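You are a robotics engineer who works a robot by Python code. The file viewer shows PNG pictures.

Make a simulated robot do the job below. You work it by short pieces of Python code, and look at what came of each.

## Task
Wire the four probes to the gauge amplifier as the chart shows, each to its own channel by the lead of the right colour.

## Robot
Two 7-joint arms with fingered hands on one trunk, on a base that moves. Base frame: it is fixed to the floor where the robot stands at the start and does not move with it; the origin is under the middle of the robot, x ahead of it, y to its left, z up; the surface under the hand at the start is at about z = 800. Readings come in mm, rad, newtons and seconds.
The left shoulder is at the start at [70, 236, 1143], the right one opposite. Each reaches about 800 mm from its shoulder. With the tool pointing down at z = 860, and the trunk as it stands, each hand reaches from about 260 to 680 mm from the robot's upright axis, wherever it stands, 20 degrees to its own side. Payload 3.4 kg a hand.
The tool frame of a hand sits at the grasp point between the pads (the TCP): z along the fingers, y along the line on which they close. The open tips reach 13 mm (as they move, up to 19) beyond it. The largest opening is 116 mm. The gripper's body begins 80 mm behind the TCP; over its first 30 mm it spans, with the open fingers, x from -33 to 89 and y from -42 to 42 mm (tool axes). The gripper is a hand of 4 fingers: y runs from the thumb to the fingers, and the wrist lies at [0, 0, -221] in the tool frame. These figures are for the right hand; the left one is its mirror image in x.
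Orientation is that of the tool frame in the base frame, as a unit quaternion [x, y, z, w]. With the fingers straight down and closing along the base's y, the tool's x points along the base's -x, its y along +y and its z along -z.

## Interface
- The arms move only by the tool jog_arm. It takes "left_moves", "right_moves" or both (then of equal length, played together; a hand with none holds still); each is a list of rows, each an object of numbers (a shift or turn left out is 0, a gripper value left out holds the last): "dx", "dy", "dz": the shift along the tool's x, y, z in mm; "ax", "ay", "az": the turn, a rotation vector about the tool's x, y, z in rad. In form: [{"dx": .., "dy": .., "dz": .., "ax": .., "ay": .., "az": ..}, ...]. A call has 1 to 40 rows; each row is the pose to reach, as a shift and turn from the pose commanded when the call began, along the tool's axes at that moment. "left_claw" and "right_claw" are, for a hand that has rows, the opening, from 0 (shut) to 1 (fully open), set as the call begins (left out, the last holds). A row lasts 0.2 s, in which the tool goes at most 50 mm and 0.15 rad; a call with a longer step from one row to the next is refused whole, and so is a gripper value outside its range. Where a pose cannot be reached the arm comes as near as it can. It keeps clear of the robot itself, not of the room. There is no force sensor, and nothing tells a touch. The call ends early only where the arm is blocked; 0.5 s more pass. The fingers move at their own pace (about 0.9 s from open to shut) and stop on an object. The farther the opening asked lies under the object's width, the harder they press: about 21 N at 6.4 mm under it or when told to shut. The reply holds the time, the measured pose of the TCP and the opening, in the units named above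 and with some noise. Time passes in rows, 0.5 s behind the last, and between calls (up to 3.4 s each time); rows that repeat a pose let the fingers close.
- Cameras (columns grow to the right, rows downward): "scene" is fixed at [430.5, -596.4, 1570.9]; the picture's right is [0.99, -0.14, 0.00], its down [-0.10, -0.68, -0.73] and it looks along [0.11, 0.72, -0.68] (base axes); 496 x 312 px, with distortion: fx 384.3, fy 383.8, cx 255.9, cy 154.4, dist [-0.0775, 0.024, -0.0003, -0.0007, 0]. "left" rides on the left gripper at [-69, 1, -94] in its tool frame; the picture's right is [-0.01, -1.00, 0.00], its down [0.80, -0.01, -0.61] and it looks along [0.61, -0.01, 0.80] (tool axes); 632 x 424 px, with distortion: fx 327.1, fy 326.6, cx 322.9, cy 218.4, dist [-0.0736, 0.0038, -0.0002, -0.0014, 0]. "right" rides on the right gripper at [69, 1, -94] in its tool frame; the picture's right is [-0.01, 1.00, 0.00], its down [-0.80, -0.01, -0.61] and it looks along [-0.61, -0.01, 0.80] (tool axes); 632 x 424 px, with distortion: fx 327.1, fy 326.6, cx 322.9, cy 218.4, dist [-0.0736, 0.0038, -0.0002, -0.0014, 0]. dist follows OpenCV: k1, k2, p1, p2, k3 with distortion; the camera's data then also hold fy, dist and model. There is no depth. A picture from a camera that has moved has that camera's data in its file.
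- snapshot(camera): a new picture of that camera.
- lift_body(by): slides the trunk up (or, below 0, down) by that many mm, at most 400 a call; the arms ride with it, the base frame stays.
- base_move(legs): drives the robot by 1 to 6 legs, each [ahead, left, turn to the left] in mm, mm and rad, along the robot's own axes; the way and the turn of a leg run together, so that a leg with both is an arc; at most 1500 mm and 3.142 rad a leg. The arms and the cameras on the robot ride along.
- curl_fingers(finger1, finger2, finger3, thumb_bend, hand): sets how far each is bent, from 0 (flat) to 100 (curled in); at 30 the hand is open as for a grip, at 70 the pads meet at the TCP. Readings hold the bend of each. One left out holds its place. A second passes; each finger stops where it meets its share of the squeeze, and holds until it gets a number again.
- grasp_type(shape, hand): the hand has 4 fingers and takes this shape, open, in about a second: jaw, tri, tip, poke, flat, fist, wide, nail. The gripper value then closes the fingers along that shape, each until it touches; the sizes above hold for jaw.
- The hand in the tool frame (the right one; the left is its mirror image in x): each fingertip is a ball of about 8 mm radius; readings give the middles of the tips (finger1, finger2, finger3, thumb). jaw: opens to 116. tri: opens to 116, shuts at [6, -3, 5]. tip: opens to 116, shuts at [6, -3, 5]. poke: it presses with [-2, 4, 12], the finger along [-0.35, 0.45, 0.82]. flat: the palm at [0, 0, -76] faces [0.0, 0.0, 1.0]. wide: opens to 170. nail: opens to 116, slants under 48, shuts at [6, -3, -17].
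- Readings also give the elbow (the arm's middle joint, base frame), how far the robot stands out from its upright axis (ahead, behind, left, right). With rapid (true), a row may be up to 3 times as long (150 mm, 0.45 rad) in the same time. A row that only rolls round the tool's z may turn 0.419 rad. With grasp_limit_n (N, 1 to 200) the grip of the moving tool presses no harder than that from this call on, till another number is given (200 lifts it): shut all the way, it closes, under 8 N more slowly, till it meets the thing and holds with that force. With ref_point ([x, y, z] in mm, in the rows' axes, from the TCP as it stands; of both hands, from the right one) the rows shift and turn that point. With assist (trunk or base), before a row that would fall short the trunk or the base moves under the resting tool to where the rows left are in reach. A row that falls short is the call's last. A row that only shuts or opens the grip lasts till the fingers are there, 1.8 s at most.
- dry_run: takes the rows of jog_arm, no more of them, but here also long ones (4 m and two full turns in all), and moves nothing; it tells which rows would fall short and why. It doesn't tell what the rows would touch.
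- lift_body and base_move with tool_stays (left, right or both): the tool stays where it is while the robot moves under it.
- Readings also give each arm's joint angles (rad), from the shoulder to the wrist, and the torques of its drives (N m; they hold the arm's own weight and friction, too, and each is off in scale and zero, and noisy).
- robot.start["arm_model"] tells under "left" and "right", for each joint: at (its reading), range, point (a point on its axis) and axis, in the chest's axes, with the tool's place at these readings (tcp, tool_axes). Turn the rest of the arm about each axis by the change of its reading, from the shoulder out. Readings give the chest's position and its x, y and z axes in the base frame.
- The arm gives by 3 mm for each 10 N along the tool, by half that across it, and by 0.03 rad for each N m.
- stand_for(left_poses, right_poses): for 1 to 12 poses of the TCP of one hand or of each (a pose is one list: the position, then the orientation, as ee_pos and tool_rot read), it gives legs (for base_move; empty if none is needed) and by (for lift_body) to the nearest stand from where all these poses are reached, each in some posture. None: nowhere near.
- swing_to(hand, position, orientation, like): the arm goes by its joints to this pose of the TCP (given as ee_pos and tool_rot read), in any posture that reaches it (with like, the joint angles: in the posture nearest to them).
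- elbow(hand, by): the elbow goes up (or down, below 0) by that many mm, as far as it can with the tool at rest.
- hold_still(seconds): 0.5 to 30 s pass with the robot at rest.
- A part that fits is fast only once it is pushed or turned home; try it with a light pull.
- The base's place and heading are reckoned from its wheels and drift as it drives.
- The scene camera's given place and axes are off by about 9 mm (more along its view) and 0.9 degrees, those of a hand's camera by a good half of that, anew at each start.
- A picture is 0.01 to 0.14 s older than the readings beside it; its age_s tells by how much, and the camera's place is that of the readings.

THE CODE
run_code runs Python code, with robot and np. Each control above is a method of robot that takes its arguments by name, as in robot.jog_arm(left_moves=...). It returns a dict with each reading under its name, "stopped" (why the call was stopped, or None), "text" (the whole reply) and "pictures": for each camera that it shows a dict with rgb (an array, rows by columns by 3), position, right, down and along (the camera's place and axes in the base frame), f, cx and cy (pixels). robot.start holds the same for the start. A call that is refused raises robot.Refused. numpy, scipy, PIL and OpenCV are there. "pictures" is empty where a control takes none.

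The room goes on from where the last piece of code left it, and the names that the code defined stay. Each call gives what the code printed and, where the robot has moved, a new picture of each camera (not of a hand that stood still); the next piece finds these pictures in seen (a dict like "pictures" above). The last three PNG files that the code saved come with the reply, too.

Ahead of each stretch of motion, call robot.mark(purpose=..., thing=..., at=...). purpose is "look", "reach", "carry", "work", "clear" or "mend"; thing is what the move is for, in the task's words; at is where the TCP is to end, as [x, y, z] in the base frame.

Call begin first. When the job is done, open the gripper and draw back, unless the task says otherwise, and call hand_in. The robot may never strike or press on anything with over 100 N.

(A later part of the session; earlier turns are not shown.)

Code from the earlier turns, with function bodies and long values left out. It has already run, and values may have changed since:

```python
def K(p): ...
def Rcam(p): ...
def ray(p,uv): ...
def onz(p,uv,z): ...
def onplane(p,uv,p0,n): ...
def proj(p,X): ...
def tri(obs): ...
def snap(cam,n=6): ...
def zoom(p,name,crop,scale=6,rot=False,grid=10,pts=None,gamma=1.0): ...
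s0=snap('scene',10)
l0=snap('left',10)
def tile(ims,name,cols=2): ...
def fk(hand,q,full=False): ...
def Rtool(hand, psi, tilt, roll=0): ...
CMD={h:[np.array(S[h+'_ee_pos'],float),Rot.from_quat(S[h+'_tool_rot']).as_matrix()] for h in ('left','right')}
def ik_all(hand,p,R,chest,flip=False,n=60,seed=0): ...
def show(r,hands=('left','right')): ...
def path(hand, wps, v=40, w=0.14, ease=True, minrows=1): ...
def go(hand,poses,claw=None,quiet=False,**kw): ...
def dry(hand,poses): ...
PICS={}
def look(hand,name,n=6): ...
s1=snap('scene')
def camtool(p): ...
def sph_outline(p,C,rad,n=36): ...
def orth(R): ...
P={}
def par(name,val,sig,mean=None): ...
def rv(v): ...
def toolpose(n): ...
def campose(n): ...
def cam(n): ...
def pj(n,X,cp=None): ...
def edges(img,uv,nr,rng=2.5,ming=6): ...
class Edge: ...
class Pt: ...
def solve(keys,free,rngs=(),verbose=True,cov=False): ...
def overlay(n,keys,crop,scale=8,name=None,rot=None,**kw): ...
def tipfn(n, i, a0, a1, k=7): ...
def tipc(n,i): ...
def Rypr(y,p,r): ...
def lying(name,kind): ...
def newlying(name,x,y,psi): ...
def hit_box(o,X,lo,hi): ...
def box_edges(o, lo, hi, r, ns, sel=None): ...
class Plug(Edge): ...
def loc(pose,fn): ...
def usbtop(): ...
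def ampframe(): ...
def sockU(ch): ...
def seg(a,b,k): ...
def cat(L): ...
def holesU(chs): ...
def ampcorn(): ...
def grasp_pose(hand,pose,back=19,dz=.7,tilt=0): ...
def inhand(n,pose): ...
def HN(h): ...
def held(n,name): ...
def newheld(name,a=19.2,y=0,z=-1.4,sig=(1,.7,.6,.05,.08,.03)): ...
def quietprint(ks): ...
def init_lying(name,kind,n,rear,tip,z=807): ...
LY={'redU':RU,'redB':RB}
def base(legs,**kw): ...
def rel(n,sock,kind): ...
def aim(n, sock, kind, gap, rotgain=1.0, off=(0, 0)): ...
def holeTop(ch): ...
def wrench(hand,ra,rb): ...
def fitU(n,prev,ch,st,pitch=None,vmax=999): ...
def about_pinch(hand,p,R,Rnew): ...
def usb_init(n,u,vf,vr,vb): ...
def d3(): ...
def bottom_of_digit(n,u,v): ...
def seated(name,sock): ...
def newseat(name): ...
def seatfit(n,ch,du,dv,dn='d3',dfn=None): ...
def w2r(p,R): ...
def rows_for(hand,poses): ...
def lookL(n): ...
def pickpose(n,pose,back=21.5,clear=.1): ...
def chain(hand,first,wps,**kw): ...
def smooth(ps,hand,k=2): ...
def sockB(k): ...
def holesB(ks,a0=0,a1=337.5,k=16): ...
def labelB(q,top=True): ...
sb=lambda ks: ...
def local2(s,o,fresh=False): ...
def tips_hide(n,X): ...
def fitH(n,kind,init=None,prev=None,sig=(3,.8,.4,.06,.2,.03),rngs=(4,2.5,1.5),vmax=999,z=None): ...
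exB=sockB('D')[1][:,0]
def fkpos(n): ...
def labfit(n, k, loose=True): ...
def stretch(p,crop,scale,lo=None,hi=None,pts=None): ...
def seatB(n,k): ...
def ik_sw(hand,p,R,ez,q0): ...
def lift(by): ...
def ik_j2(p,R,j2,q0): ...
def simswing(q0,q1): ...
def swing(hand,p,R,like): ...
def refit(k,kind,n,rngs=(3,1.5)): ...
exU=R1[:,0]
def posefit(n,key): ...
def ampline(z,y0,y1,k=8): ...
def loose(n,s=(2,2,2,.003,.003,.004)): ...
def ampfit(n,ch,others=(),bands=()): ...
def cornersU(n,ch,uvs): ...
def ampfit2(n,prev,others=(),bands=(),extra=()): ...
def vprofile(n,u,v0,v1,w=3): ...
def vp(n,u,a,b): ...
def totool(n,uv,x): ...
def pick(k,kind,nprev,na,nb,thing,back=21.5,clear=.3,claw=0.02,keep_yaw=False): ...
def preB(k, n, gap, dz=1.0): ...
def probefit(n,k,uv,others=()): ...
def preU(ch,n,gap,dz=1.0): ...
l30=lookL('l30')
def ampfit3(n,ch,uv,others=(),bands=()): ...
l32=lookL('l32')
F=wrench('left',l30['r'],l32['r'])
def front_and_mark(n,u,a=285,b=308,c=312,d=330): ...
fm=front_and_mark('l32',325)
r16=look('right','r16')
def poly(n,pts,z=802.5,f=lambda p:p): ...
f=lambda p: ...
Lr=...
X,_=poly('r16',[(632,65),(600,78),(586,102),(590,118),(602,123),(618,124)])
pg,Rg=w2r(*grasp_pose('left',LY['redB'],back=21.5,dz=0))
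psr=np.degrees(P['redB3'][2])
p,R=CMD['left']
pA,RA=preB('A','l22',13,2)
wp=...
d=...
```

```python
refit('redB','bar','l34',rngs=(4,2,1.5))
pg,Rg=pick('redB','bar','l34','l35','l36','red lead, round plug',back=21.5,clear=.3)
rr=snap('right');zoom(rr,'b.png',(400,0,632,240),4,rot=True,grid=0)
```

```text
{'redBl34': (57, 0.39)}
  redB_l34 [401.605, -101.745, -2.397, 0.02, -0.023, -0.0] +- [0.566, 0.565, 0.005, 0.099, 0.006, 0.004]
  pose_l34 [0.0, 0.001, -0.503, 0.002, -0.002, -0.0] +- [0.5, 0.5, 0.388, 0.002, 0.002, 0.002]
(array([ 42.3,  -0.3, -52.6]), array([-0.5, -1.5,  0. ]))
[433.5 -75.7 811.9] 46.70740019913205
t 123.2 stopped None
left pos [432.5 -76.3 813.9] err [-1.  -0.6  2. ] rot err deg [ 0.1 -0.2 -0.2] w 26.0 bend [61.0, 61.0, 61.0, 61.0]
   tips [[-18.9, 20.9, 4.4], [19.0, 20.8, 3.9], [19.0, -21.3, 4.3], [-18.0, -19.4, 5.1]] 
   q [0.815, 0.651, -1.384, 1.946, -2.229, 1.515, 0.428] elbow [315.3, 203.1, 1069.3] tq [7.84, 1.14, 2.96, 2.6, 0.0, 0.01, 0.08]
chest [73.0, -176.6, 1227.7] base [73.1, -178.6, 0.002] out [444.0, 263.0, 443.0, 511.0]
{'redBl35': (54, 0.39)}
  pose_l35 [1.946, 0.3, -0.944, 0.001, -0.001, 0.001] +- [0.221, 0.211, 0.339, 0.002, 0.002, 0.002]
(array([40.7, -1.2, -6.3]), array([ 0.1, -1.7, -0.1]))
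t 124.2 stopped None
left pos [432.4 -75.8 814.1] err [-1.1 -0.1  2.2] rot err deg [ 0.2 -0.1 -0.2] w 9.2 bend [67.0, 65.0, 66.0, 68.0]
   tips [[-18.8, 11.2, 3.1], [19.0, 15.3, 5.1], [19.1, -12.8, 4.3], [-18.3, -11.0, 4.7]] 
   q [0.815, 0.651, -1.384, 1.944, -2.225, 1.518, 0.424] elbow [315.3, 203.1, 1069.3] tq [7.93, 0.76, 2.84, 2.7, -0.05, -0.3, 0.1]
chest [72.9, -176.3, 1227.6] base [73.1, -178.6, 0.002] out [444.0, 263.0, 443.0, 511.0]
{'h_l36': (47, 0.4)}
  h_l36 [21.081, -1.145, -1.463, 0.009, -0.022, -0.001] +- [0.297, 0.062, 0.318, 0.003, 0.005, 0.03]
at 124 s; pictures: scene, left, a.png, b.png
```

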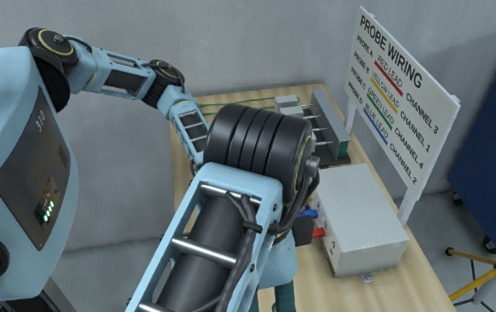

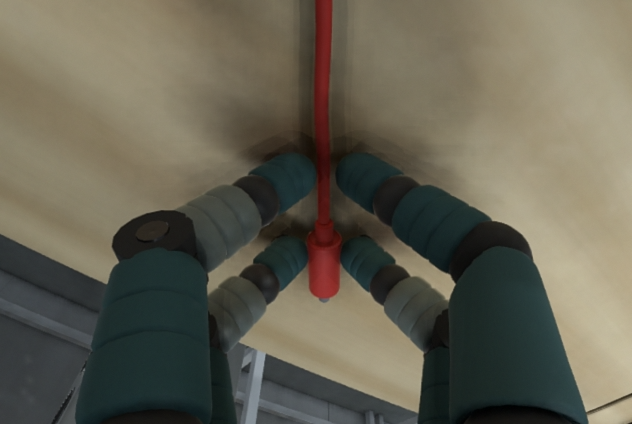

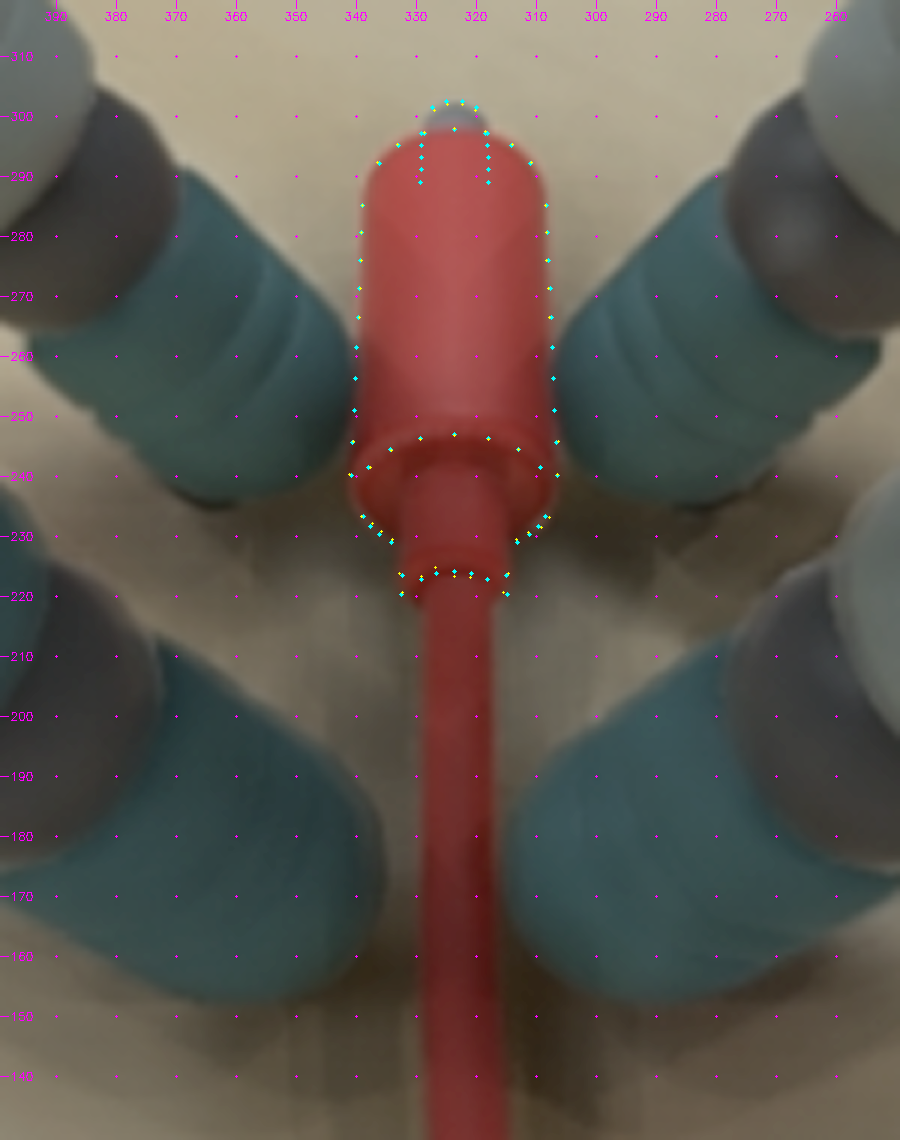

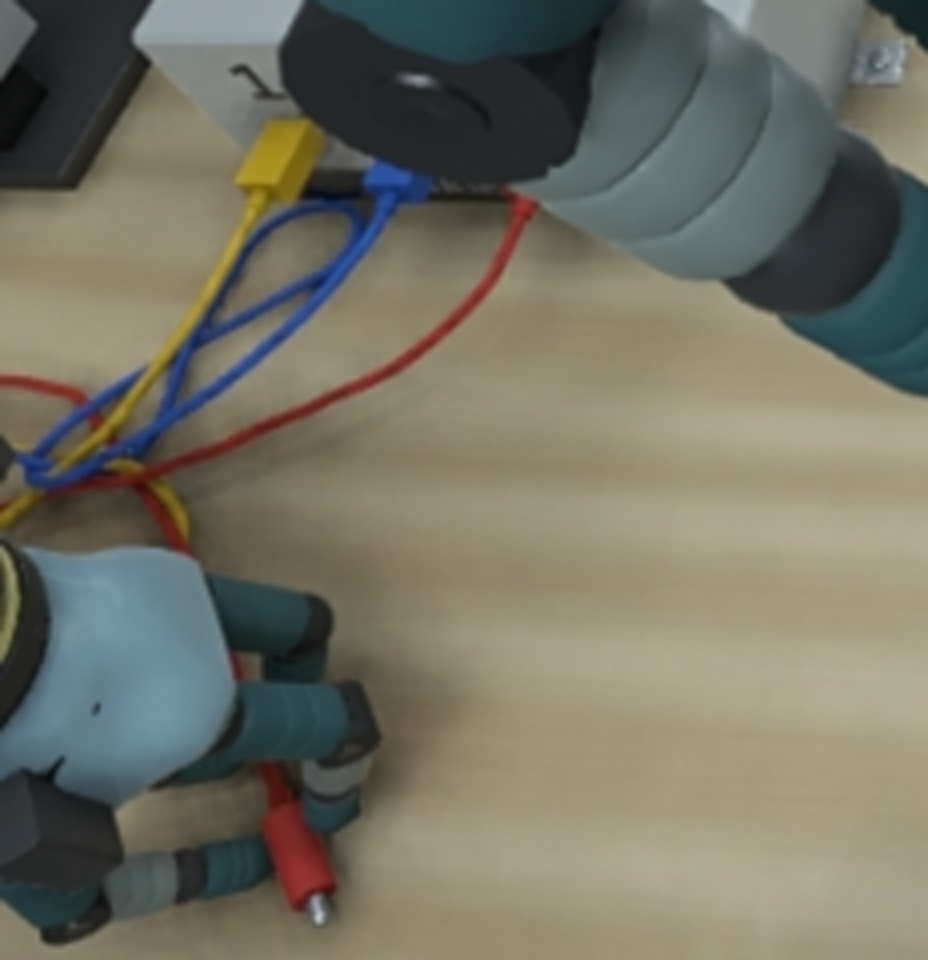

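```python
pg=pg+[0,0,1.5]
r=go('left',[(pg,Rg)]*2)
l36=lookL('l36');P.pop('pose_l36');fitH('l36','bar',prev='l36')
overlay('l36',['h_l36'],(250,130,400,320),6,'a.png',gamma=.7)
```

```text
t 125.2 stopped None
left pos [432.8 -76.2 813.5] err [-0.7 -0.5  0.1] rot err deg [ 0.1  0.  -0.2] w 6.6 bend [70.0, 67.0, 68.0, 69.0]
   tips [[-18.9, 8.4, 3.1], [18.9, 13.1, 4.2], [18.4, -10.8, 4.2], [-18.6, -7.7, 4.0]] 
   q [0.815, 0.649, -1.384, 1.941, -2.225, 1.518, 0.424] elbow [314.0, 203.0, 1069.5] tq [8.96, 0.9, 4.08, 3.75, -0.18, -0.26, 0.13]
chest [73.3, -176.3, 1227.6] base [73.1, -178.6, 0.002] out [444.0, 263.0, 443.0, 510.0]
{'h_l36': (43, 0.38)}
  h_l36 [21.634, -1.261, -1.487, -0.013, -0.025, -0.0] +- [0.295, 0.066, 0.322, 0.003, 0.005, 0.03]
at 125 s; pictures: scene, a.png
```

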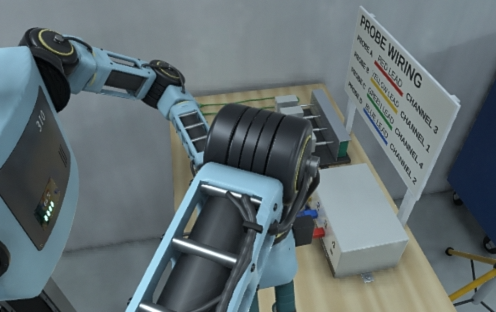

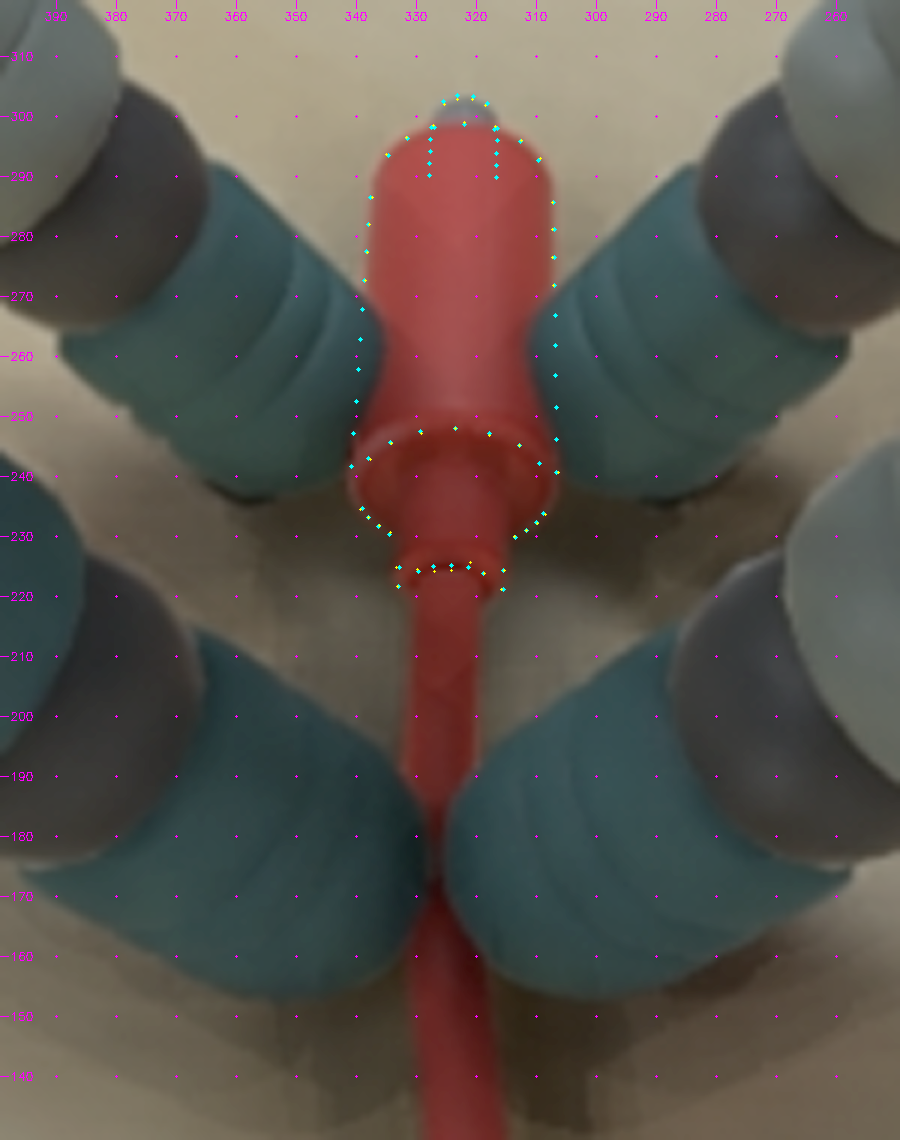

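```python
pA,RA=preB('A','l36',13,2);print(pA)
robot.mark(purpose='carry',thing='red lead, round plug to probe A',at=(pA+exB*22).tolist())
wp=[([440,-55,868],Rtool('left',-125,0)),([452,30,900],Rtool('left',-90,0)),([480,140,902],Rtool('left',-55,0)),([505,225,895],Rtool('left',-35,0))]
ps=smooth(chain('left',[(pg+[0,0,5],Rg),(pg+[0,0,16],Rg)],wp,v=24,w=.14),'left');print(len(ps))
r=go('left',ps)
l37=lookL('l37')
zoom(l37,'a.png',(0,0,632,424),2.3,rot=True,grid=0)
```

```text
[563.9 353.7 864.4]
19
t 129.6 stopped None
left pos [503.1 225.  895.9] err [-1.9  0.   0.9] rot err deg [0.2 0.2 0.1] w 5.6 bend [70.0, 67.0, 68.0, 69.0]
   tips [[-19.3, 8.3, 4.2], [19.6, 12.1, 3.3], [18.9, -11.1, 4.3], [-18.6, -7.7, 4.0]] 
   q [0.7, 1.299, -0.904, 1.766, -1.817, 1.436, 1.368] elbow [218.1, 320.6, 1164.6] tq [8.72, 6.94, 5.81, 2.19, -0.16, 0.08, 0.09]
chest [74.5, -176.1, 1227.9] base [73.1, -178.6, 0.002] out [486.0, 263.0, 561.0, 509.0]
at 130 s; pictures: scene, left, a.png
```

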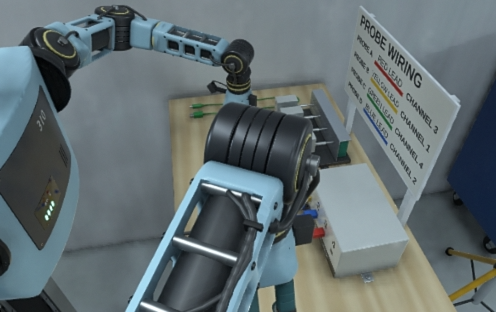

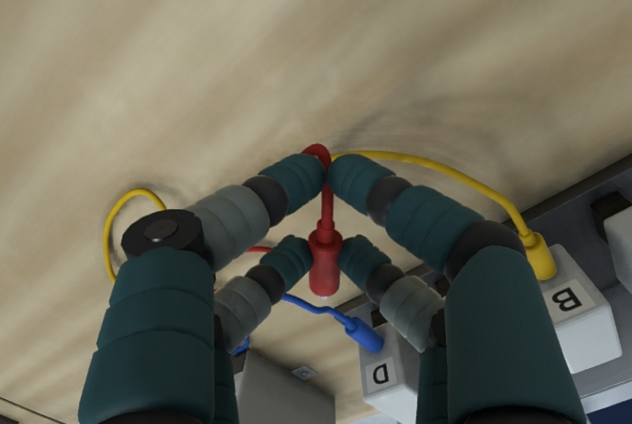

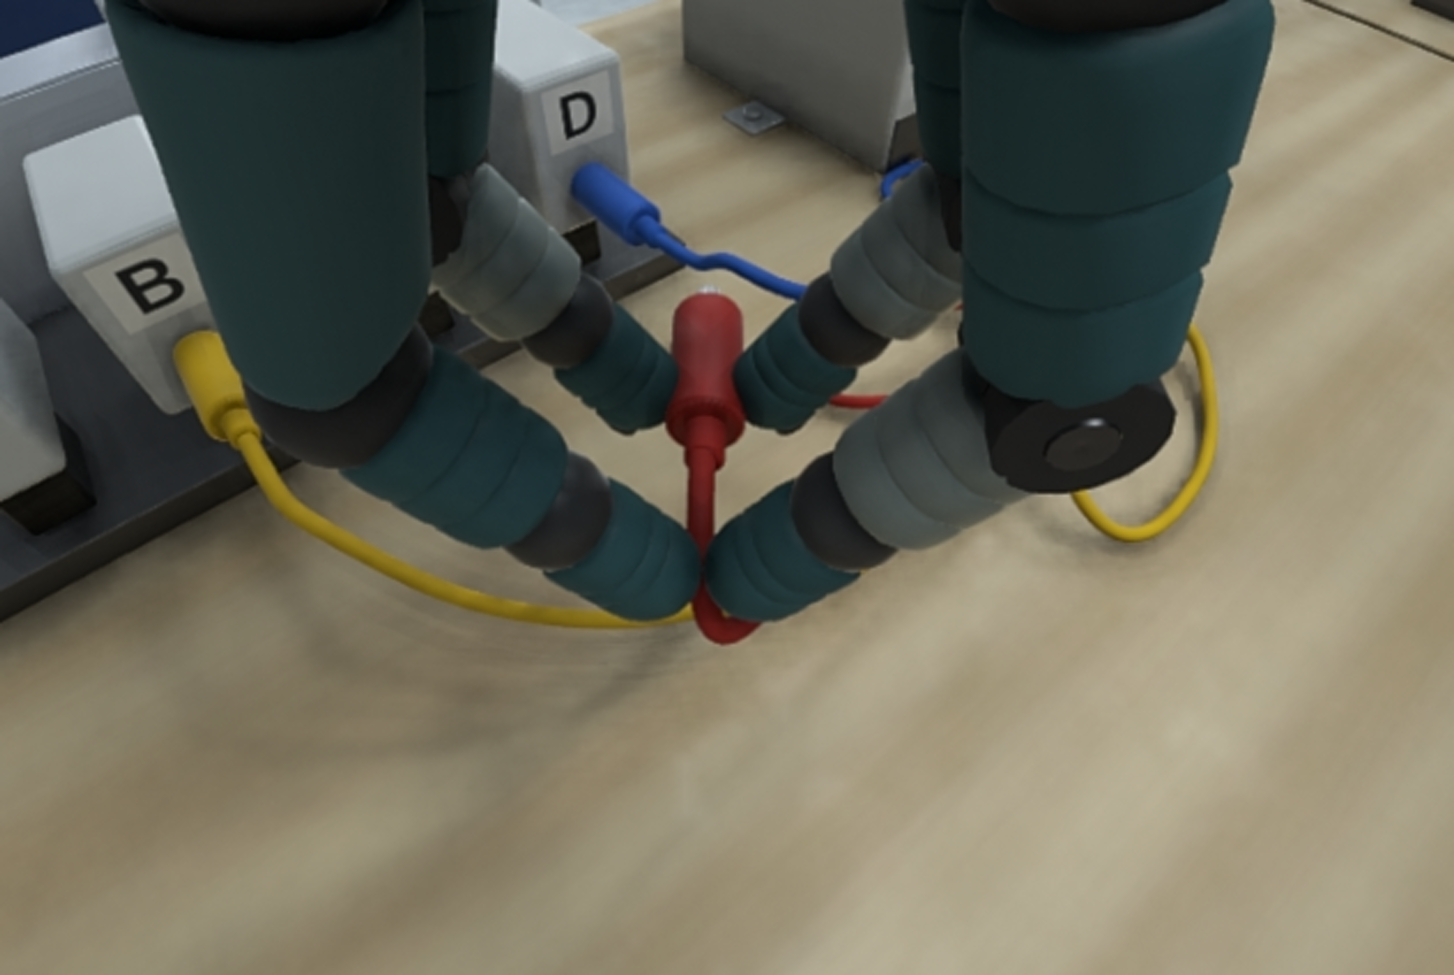

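```python
rr=snap('right');zoom(rr,'a.png',(470,20,632,240),5,rot=True,grid=0)
print('wrist torques',l37['r']['left_joint torques'])
```

```text
wrist torques [8.72, 6.94, 5.81, 2.19, -0.16, 0.08, 0.09]
at 130 s; pictures: a.png
```

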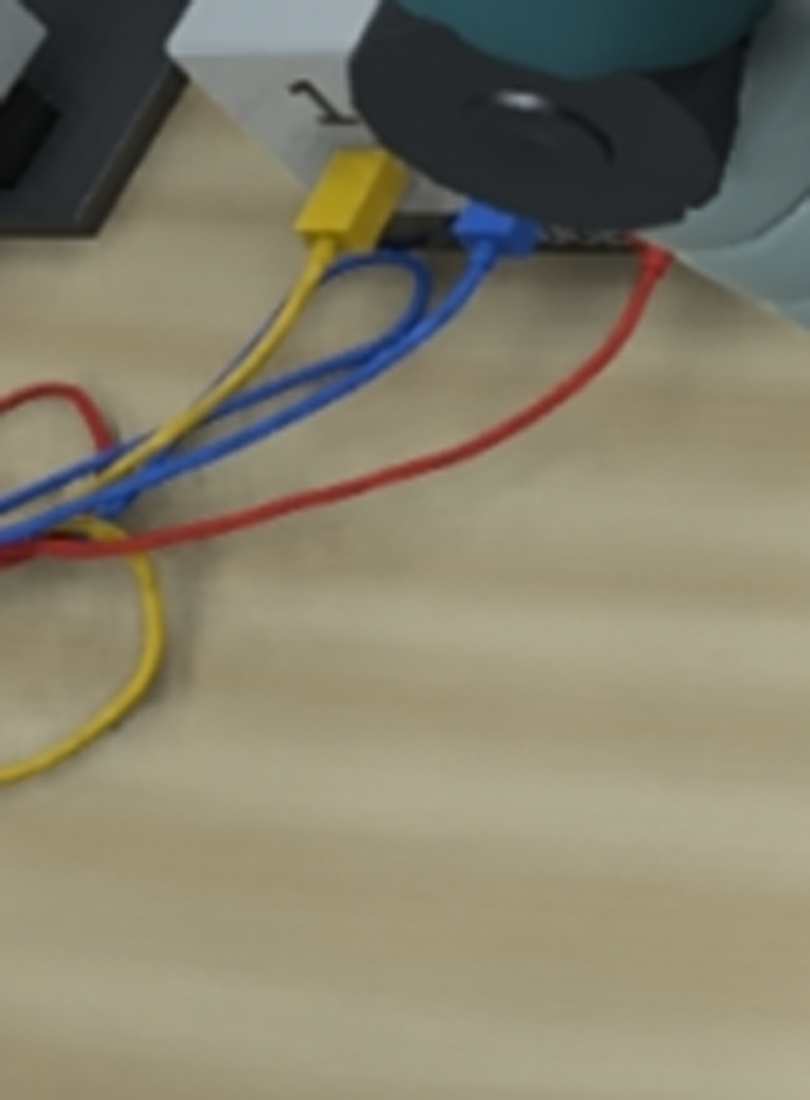

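```python
ps=path('left',[([522,275,888],Rtool('left',-20,0)),([538,320,880],Rtool('left',-8,0))],v=16,w=.12)
r=go('left',ps)
l38=lookL('l38')
zoom(l38,'a.png',(0,0,632,424),2.3,rot=True,grid=0)
rr=snap('right');zoom(rr,'b.png',(470,20,632,240),4,rot=True,grid=0)
def cordforce(r):
    q=np.array(r['left_joint angles']);pos,Rt,Pj,A=fk('left',q,True);pt=pos+Rt@[-19,0,5]
    J=np.array([np.cross(A[i],pt-Pj[i])/1000 for i in range(4,7)])[:,:2];dt=np.array(r['left_joint torques'])[4:]-[.1,-.1,.1]
    return np.linalg.lstsq(J,dt,rcond=None)[0]
print(cordforce(l37['r']),cordforce(l38['r']))
```

```text
t 132.3 stopped None
left pos [537.5 320.1 880. ] err [-0.5  0.1  0. ] rot err deg [ 0.1  0.1 -0.1] w 5.8 bend [70.0, 67.0, 68.0, 69.0]
   tips [[-19.3, 8.3, 4.2], [19.6, 12.1, 3.3], [18.9, -11.1, 4.3], [-18.6, -7.7, 4.0]] 
   q [0.745, 1.203, -0.869, 1.344, -1.819, 1.428, 1.484] elbow [233.3, 303.7, 1152.3] tq [9.32, 8.13, 5.38, 2.24, -0.18, 0.02, 0.11]
chest [74.6, -175.9, 1227.9] base [73.1, -178.6, 0.002] out [505.0, 263.0, 560.0, 509.0]
[-0.3  1.4] [-0.5  1.3]
at 132 s; pictures: scene, left, a.png, b.png
```

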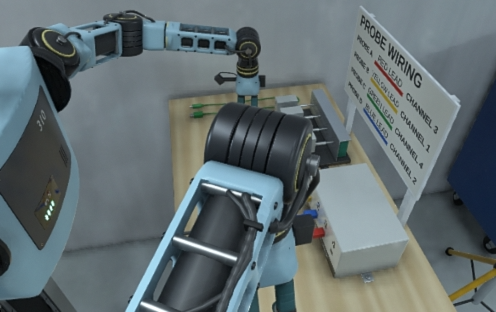

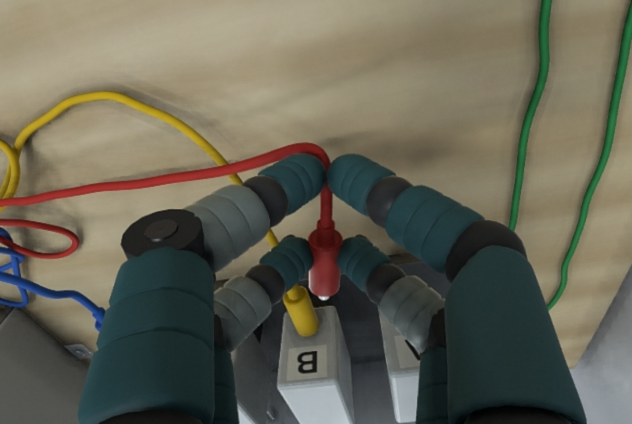

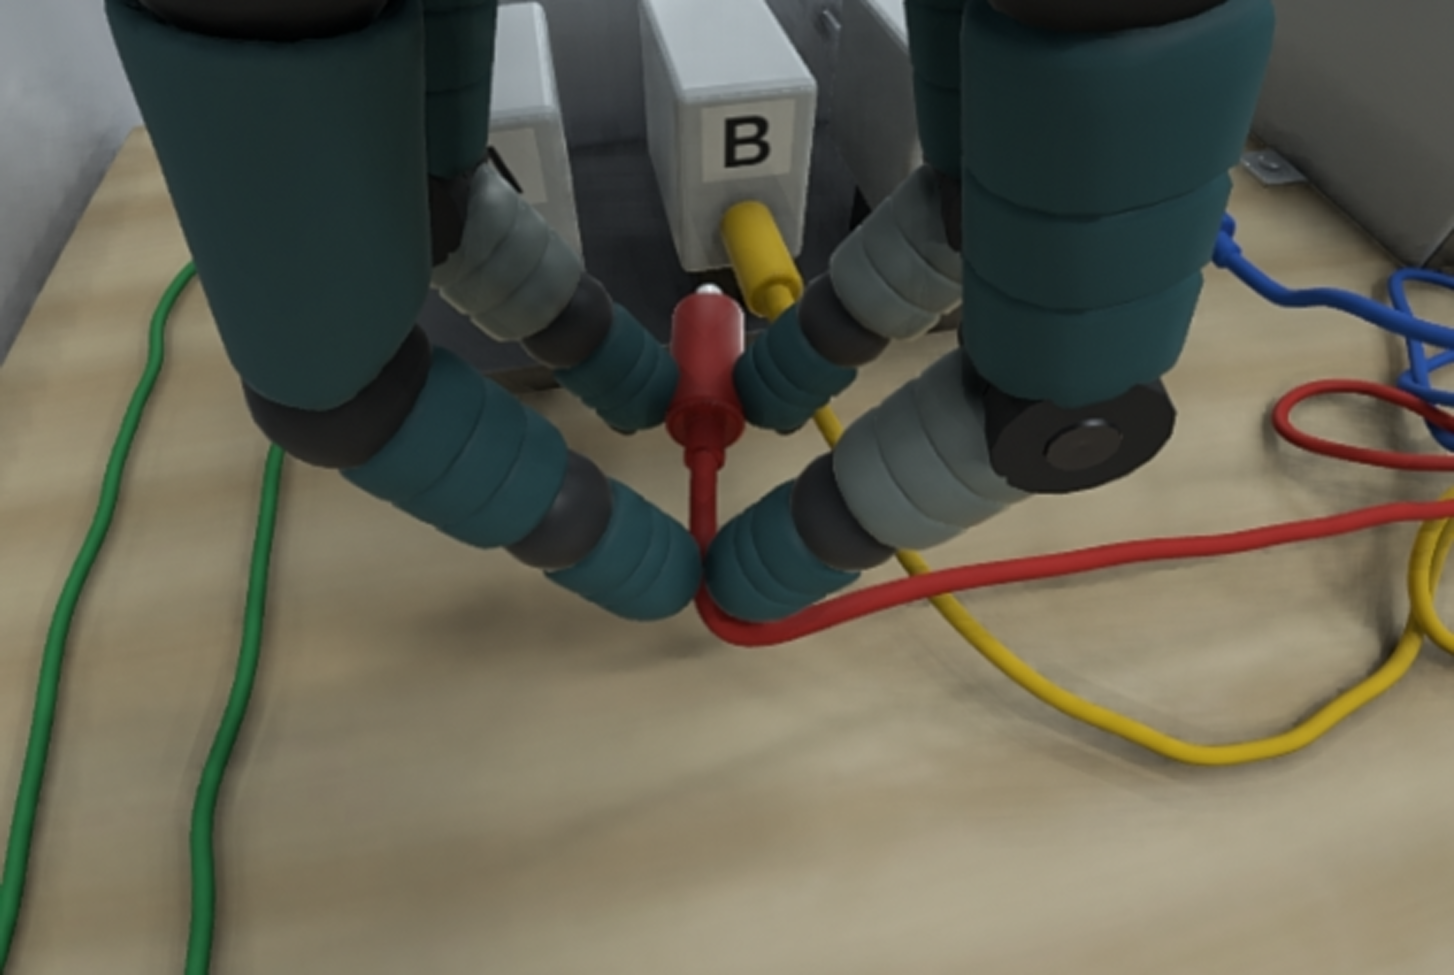

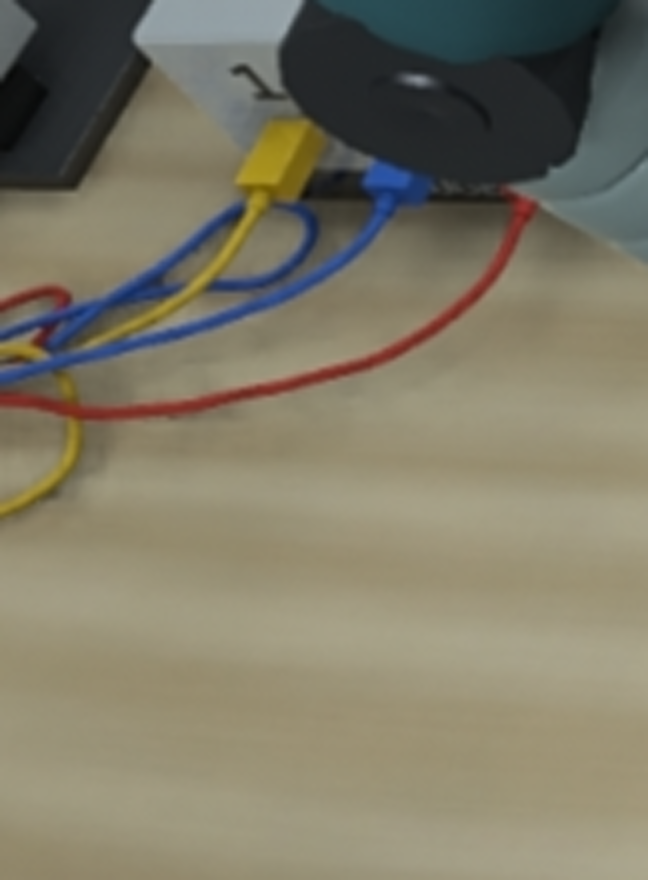

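```python
fitH('l38','bar',prev='l36')
pA,RA=preB('A','l38',13,1)
r=go('left',smooth(path('left',[(pA+[-12,-4,6],Rtool('left',2,0)),(pA,RA)],v=12,w=.1),'left'))
l39=lookL('l39');fitH('l39','bar',prev='l38');print(cordforce(l39['r']))
Edge('hb_l39','l39',holesB('A',-20,200,12));Edge('lab_l39','l39',labelB('A'))
overlay('l39',['h_l39','hb_l39','lab_l39'],(270,210,380,390),7,'a.png',gamma=.7)
```

```text
{'h_l38': (39, 0.61)}
  h_l38 [21.139, -0.761, -1.347, -0.004, 0.038, 0.001] +- [0.332, 0.065, 0.33, 0.004, 0.006, 0.03]
t 134.2 stopped None
left pos [564.2 354.5 864. ] err [-0.1  1.1  1. ] rot err deg [0.3 0.2 0.1] w 5.8 bend [70.0, 67.0, 68.0, 69.0]
   tips [[-19.3, 8.3, 4.2], [19.6, 12.1, 3.3], [18.9, -11.1, 4.3], [-18.6, -7.7, 4.0]] 
   q [0.817, 1.075, -0.864, 1.065, -1.874, 1.4, 1.529] elbow [261.8, 293.8, 1138.6] tq [10.86, 7.31, 4.53, 2.36, -0.25, -0.18, 0.11]
chest [74.8, -175.9, 1227.9] base [73.1, -178.6, 0.002] out [529.0, 263.0, 583.0, 509.0]
{'h_l39': (37, 0.63)}
  h_l39 [20.984, -0.732, -1.179, -0.003, 0.048, 0.0] +- [0.343, 0.063, 0.332, 0.004, 0.006, 0.03]
[0.2 1.6]
at 134 s; pictures: scene, left, a.png
```

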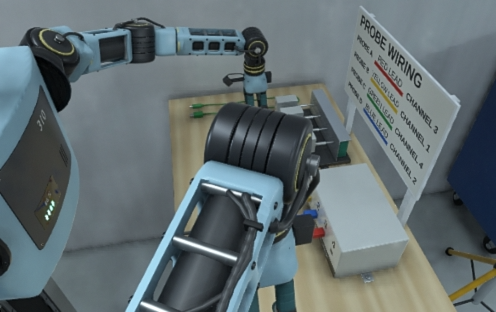

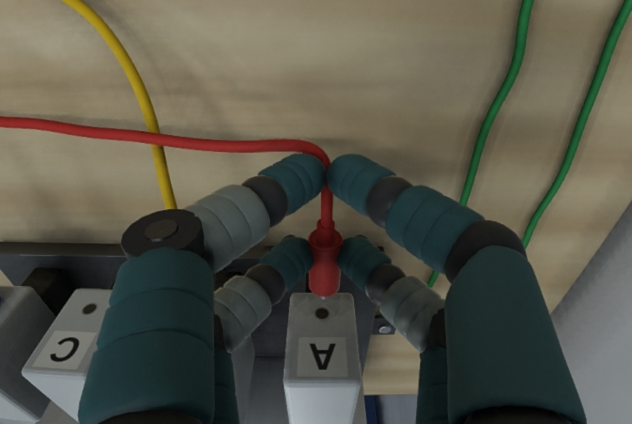

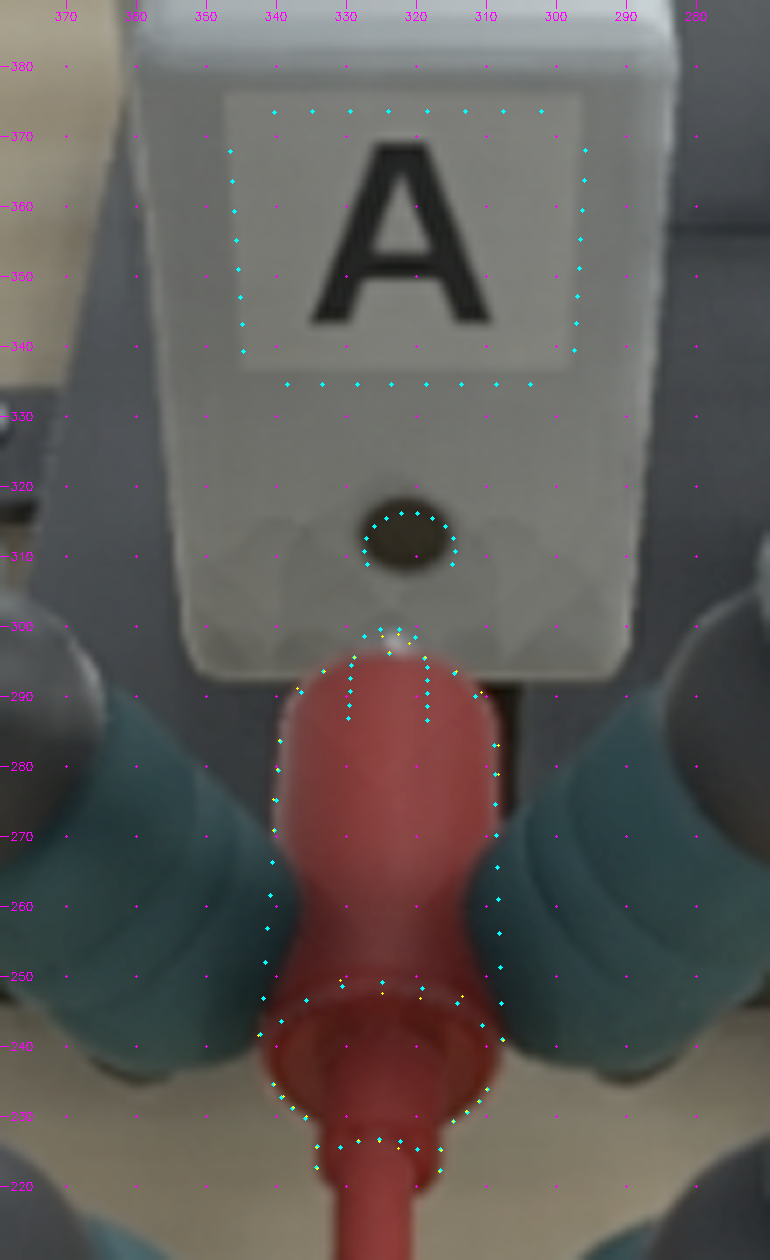

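```python
ks=probefit('l39','A',(321.6,313),'C')
def halfinB(k,n,nn,thing):
    robot.mark(purpose='work',thing=thing,at=aim(n,sockB(k),'bar',-8)[0].tolist())
    r=go('left',[aim(n,sockB(k),'bar',g,rotgain=kk,off=(0,.8)) for g,kk in ((10.5,.3),(7,.5),(4,.5),(1.5,.5),(-.5,.5),(-2.5,.5),(-4,.5))])
    p=lookL(nn);print('force',wrench('left',PICS[n]['r'],p['r']))
    labfit(nn,k);fitH(nn,'bar',prev=n,rngs=(3,2,1.5),vmax=P['h_'+n][0]*1.5+267);rel(nn,sockB(k),'bar');Edge('hb_'+nn,nn,holesB(k,-20,200,12))
    tile([overlay(nn,['h_'+nn,'hb_'+nn,'lab_'+nn],(280,210,370,370),6,gamma=.7),stretch(p,(305,282,345,322),18,hi=110)],'a.png')
t,R=held('l39','h_l39')();s,Rs=sockB('A');e=Rs.T@(t+R[:,0]*7.8-s)
if abs(e[1])<3 and abs(e[2])<3.5 and -17<e[0]<-11: halfinB('A','l39','l40','red lead, round plug into probe A')
```

```text
{'hb_l39': (12, 0.11), 'lab_l39': (32, 0.18), 'labC_l39': (32, 0.08)}
  pose_l39 [-0.957, -0.591, -0.6, -0.002, -0.0, 0.003] +- [0.228, 0.141, 0.175, 0.001, 0.002, 0.002]
tip in socket axes [-15.16, 0.83, 1.11] shoulder [-22.96, 0.79, 1.31] yaw,pitch,roll [0.3 1.4 0.2]
t 136.0 stopped None
left pos [581.2 354.1 863.5] err [-2.1  0.1  1.4] rot err deg [-0.   0.3  0.2] w 5.9 bend [70.0, 67.0, 68.0, 69.0]
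   tips [[-19.3, 8.3, 4.2], [19.6, 12.1, 3.3], [18.5, -10.6, 4.4], [-19.1, -6.9, 4.5]] 
   q [0.878, 1.0, -0.873, 0.948, -1.906, 1.401, 1.485] elbow [279.8, 280.3, 1135.0] tq [13.6, 5.65, 5.48, 3.02, -0.13, -1.4, 0.09]
chest [73.7, -176.3, 1226.9] base [73.1, -178.7, 0.002] out [545.0, 263.0, 583.0, 509.0]
force [5.6 0.2 0.4]
{'lab_l40': (24, 0.14)}
  pose_l40 [-1.072, 0.409, -0.512, -0.0, 0.0, 0.0] +- [0.466, 0.148, 0.3, 0.002, 0.002, 0.002]
{'h_l40': (35, 0.47)}
  h_l40 [19.785, -0.69, -0.822, -0.01, 0.031, 0.0] +- [0.335, 0.059, 0.323, 0.004, 0.006, 0.03]
tip in socket axes [0.61, -0.01, 2.02] shoulder [-7.19, 0.02, 2.01] yaw,pitch,roll [-0.2 -0.1 -0. ]
at 136 s; pictures: scene, left, a.png
```

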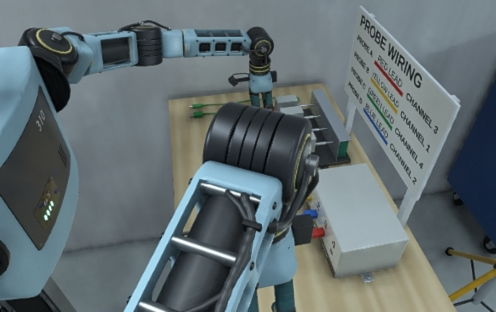

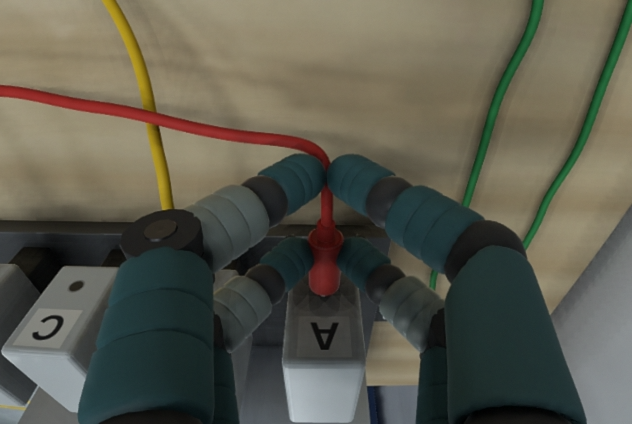

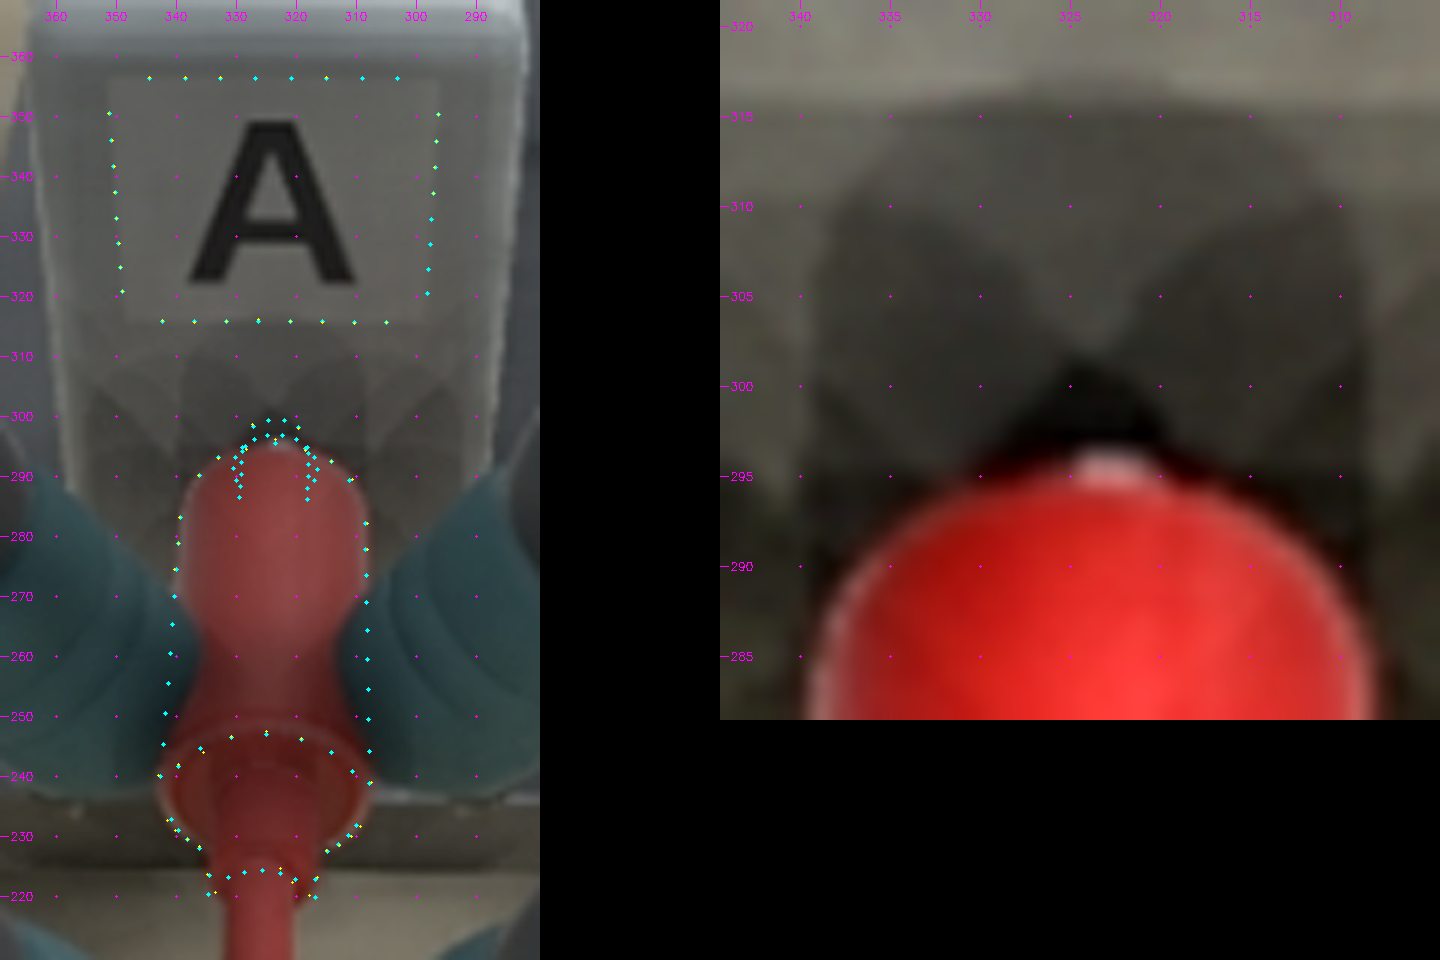

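```python
def gapB(n,u):
    e=vp(n,u,286,314);f=max([x for x in e if x[0]<301],key=lambda x:x[1])[0];m=[x[0] for x in e if x[0]>f+10];return e,(m[0]-f if m else None)
def homeB(n0,na,nb,thing,u=324):
    p,R=CMD['left']
    r=go('left',[(p+exB*d,R) for d in (2,4.5,7,9.5,11,12)])
    a=lookL(na);F=wrench('left',PICS[n0]['r'],a['r']);g=gapB(na,u);print('force',F,g)
    if g[1] and g[1]<13.7 and F[0]>14:
        p,R=CMD['left'];robot.mark(purpose='work',thing=thing,at=(p-exB*11).tolist())
        r=go('left',[(p-exB*d,R) for d in (4,7.5,9.5,11)])
        a=lookL(nb);print('force',wrench('left',PICS[n0]['r'],a['r']),gapB(nb,u))
    zoom(a,'a.png',(280,205,370,355),7,rot=True,gamma=.6)
homeB('l39','l41','l42','light pull on the red round plug')
```

```text
t 137.5 stopped None
left pos [589.1 355.2 862.6] err [-6.2  0.4  0.5] rot err deg [-0.   0.5  0.4] w 5.9 bend [70.0, 67.0, 68.0, 69.0]
   tips [[-19.3, 8.3, 4.2], [19.6, 12.1, 3.3], [18.5, -10.6, 4.4], [-19.2, -7.6, 4.3]] 
   q [0.932, 0.937, -0.885, 0.84, -1.934, 1.408, 1.443] elbow [294.7, 266.3, 1133.3] tq [18.84, 2.83, 7.07, 5.48, 0.27, -4.28, 0.05]
chest [70.8, -175.5, 1226.2] base [73.0, -178.7, 0.002] out [556.0, 263.0, 584.0, 509.0]
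force [18.8  1.1  0.6] ([(293.2, 18), (306.0, 8)], 12.800000000000011)
t 138.7 stopped None
left pos [587.2 354.  860.9] err [ 2.9 -0.1 -1.2] rot err deg [ 0.1 -0.   0.4] w 5.9 bend [70.0, 68.0, 68.0, 69.0]
   tips [[-19.3, 8.3, 4.2], [19.6, 12.1, 3.3], [19.3, -11.7, 4.3], [-19.2, -7.6, 4.3]] 
   q [0.888, 0.99, -0.874, 0.932, -1.913, 1.396, 1.482] elbow [283.3, 278.2, 1133.8] tq [9.27, 6.32, 3.51, 2.96, 0.44, 0.89, 0.06]
chest [75.3, -175.3, 1227.0] base [73.4, -178.6, 0.0] out [550.0, 263.0, 584.0, 509.0]
force [-4.3 -3.9  0.1] ([(291.0, 11), (294.9, 17), (308.0, 8)], 13.100000000000023)
at 139 s; pictures: scene, left, a.png
```

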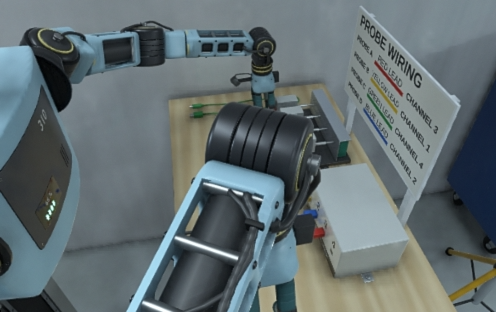

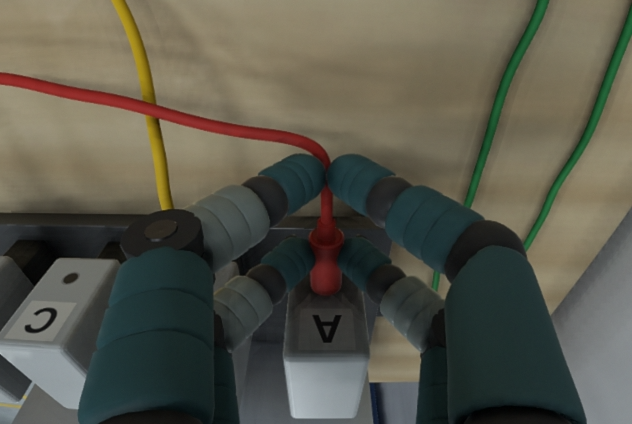

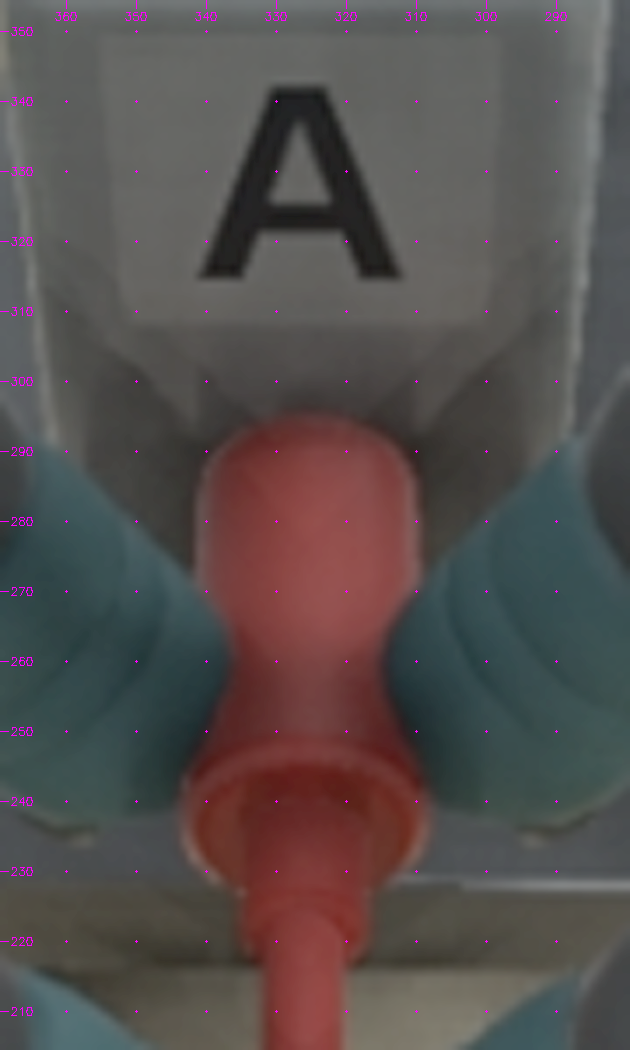

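```python
def line_pts(n,pts,nr):
    uv=np.array(pts,float);nr=np.tile(np.array(nr,float)/np.linalg.norm(nr),(len(uv),1));m,ok=edges(PICS[n]['rgb'],uv,nr,4);return m[ok]
e=line_pts('l0',[(41,20),(59,60),(77,100),(97,145)],(1,-.45));print('table edge',[onz(cam('l0'),u,800) for u in e])
e=line_pts('l0',[(250,178),(255,205),(261,232),(267,256)],(1,-.22));W=np.array([onz(cam('l0'),u,0) for u in e]);print('wall foot',W)
e=line_pts('l2',[(218,210),(224,235),(231,260)],(1,-.25));W2=np.array([onz(cam('l2'),u,0) for u in e]);print('wall foot l2',W2)
c=np.polyfit(np.r_[W[:,0],W2[:,0]],np.r_[W[:,1],W2[:,1]],1);print(c,np.polyval(c,[200,300,400,500]))
for uv in [(60,250),(100,262),(140,245),(170,238)]: print('scene wall foot',onz(s0,uv,0))
zoom(l0,'a.png',(0,0,330,300),4,gamma=.8,grid=20);zoom(s1,'b.png',(60,60,260,290),5,gamma=.8,grid=20)
```

```text
table edge [array([498. , 541.7, 800. ]), array([451.5, 538.6, 800. ]), array([400.3, 535.5, 800. ]), array([335.4, 531.5, 800. ])]
wall foot [[-182.7  518.6    0. ]
 [-323.   509.     0. ]
 [-482.3  499.3    0. ]
 [-643.3  489.2    0. ]]
wall foot l2 [[-283.   511.     0. ]
 [-431.7  502.8    0. ]
 [-599.9  490.9    0. ]]
[  0.1 529.8] [542.5 548.9 555.3 561.7]
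scene wall foot [-356.9  532.7    0. ]
scene wall foot [-153.2  440.7    0. ]
scene wall foot [ 27.7 511.5   0. ]
scene wall foot [171.4 532.7   0. ]
at 139 s; pictures: a.png, b.png
```

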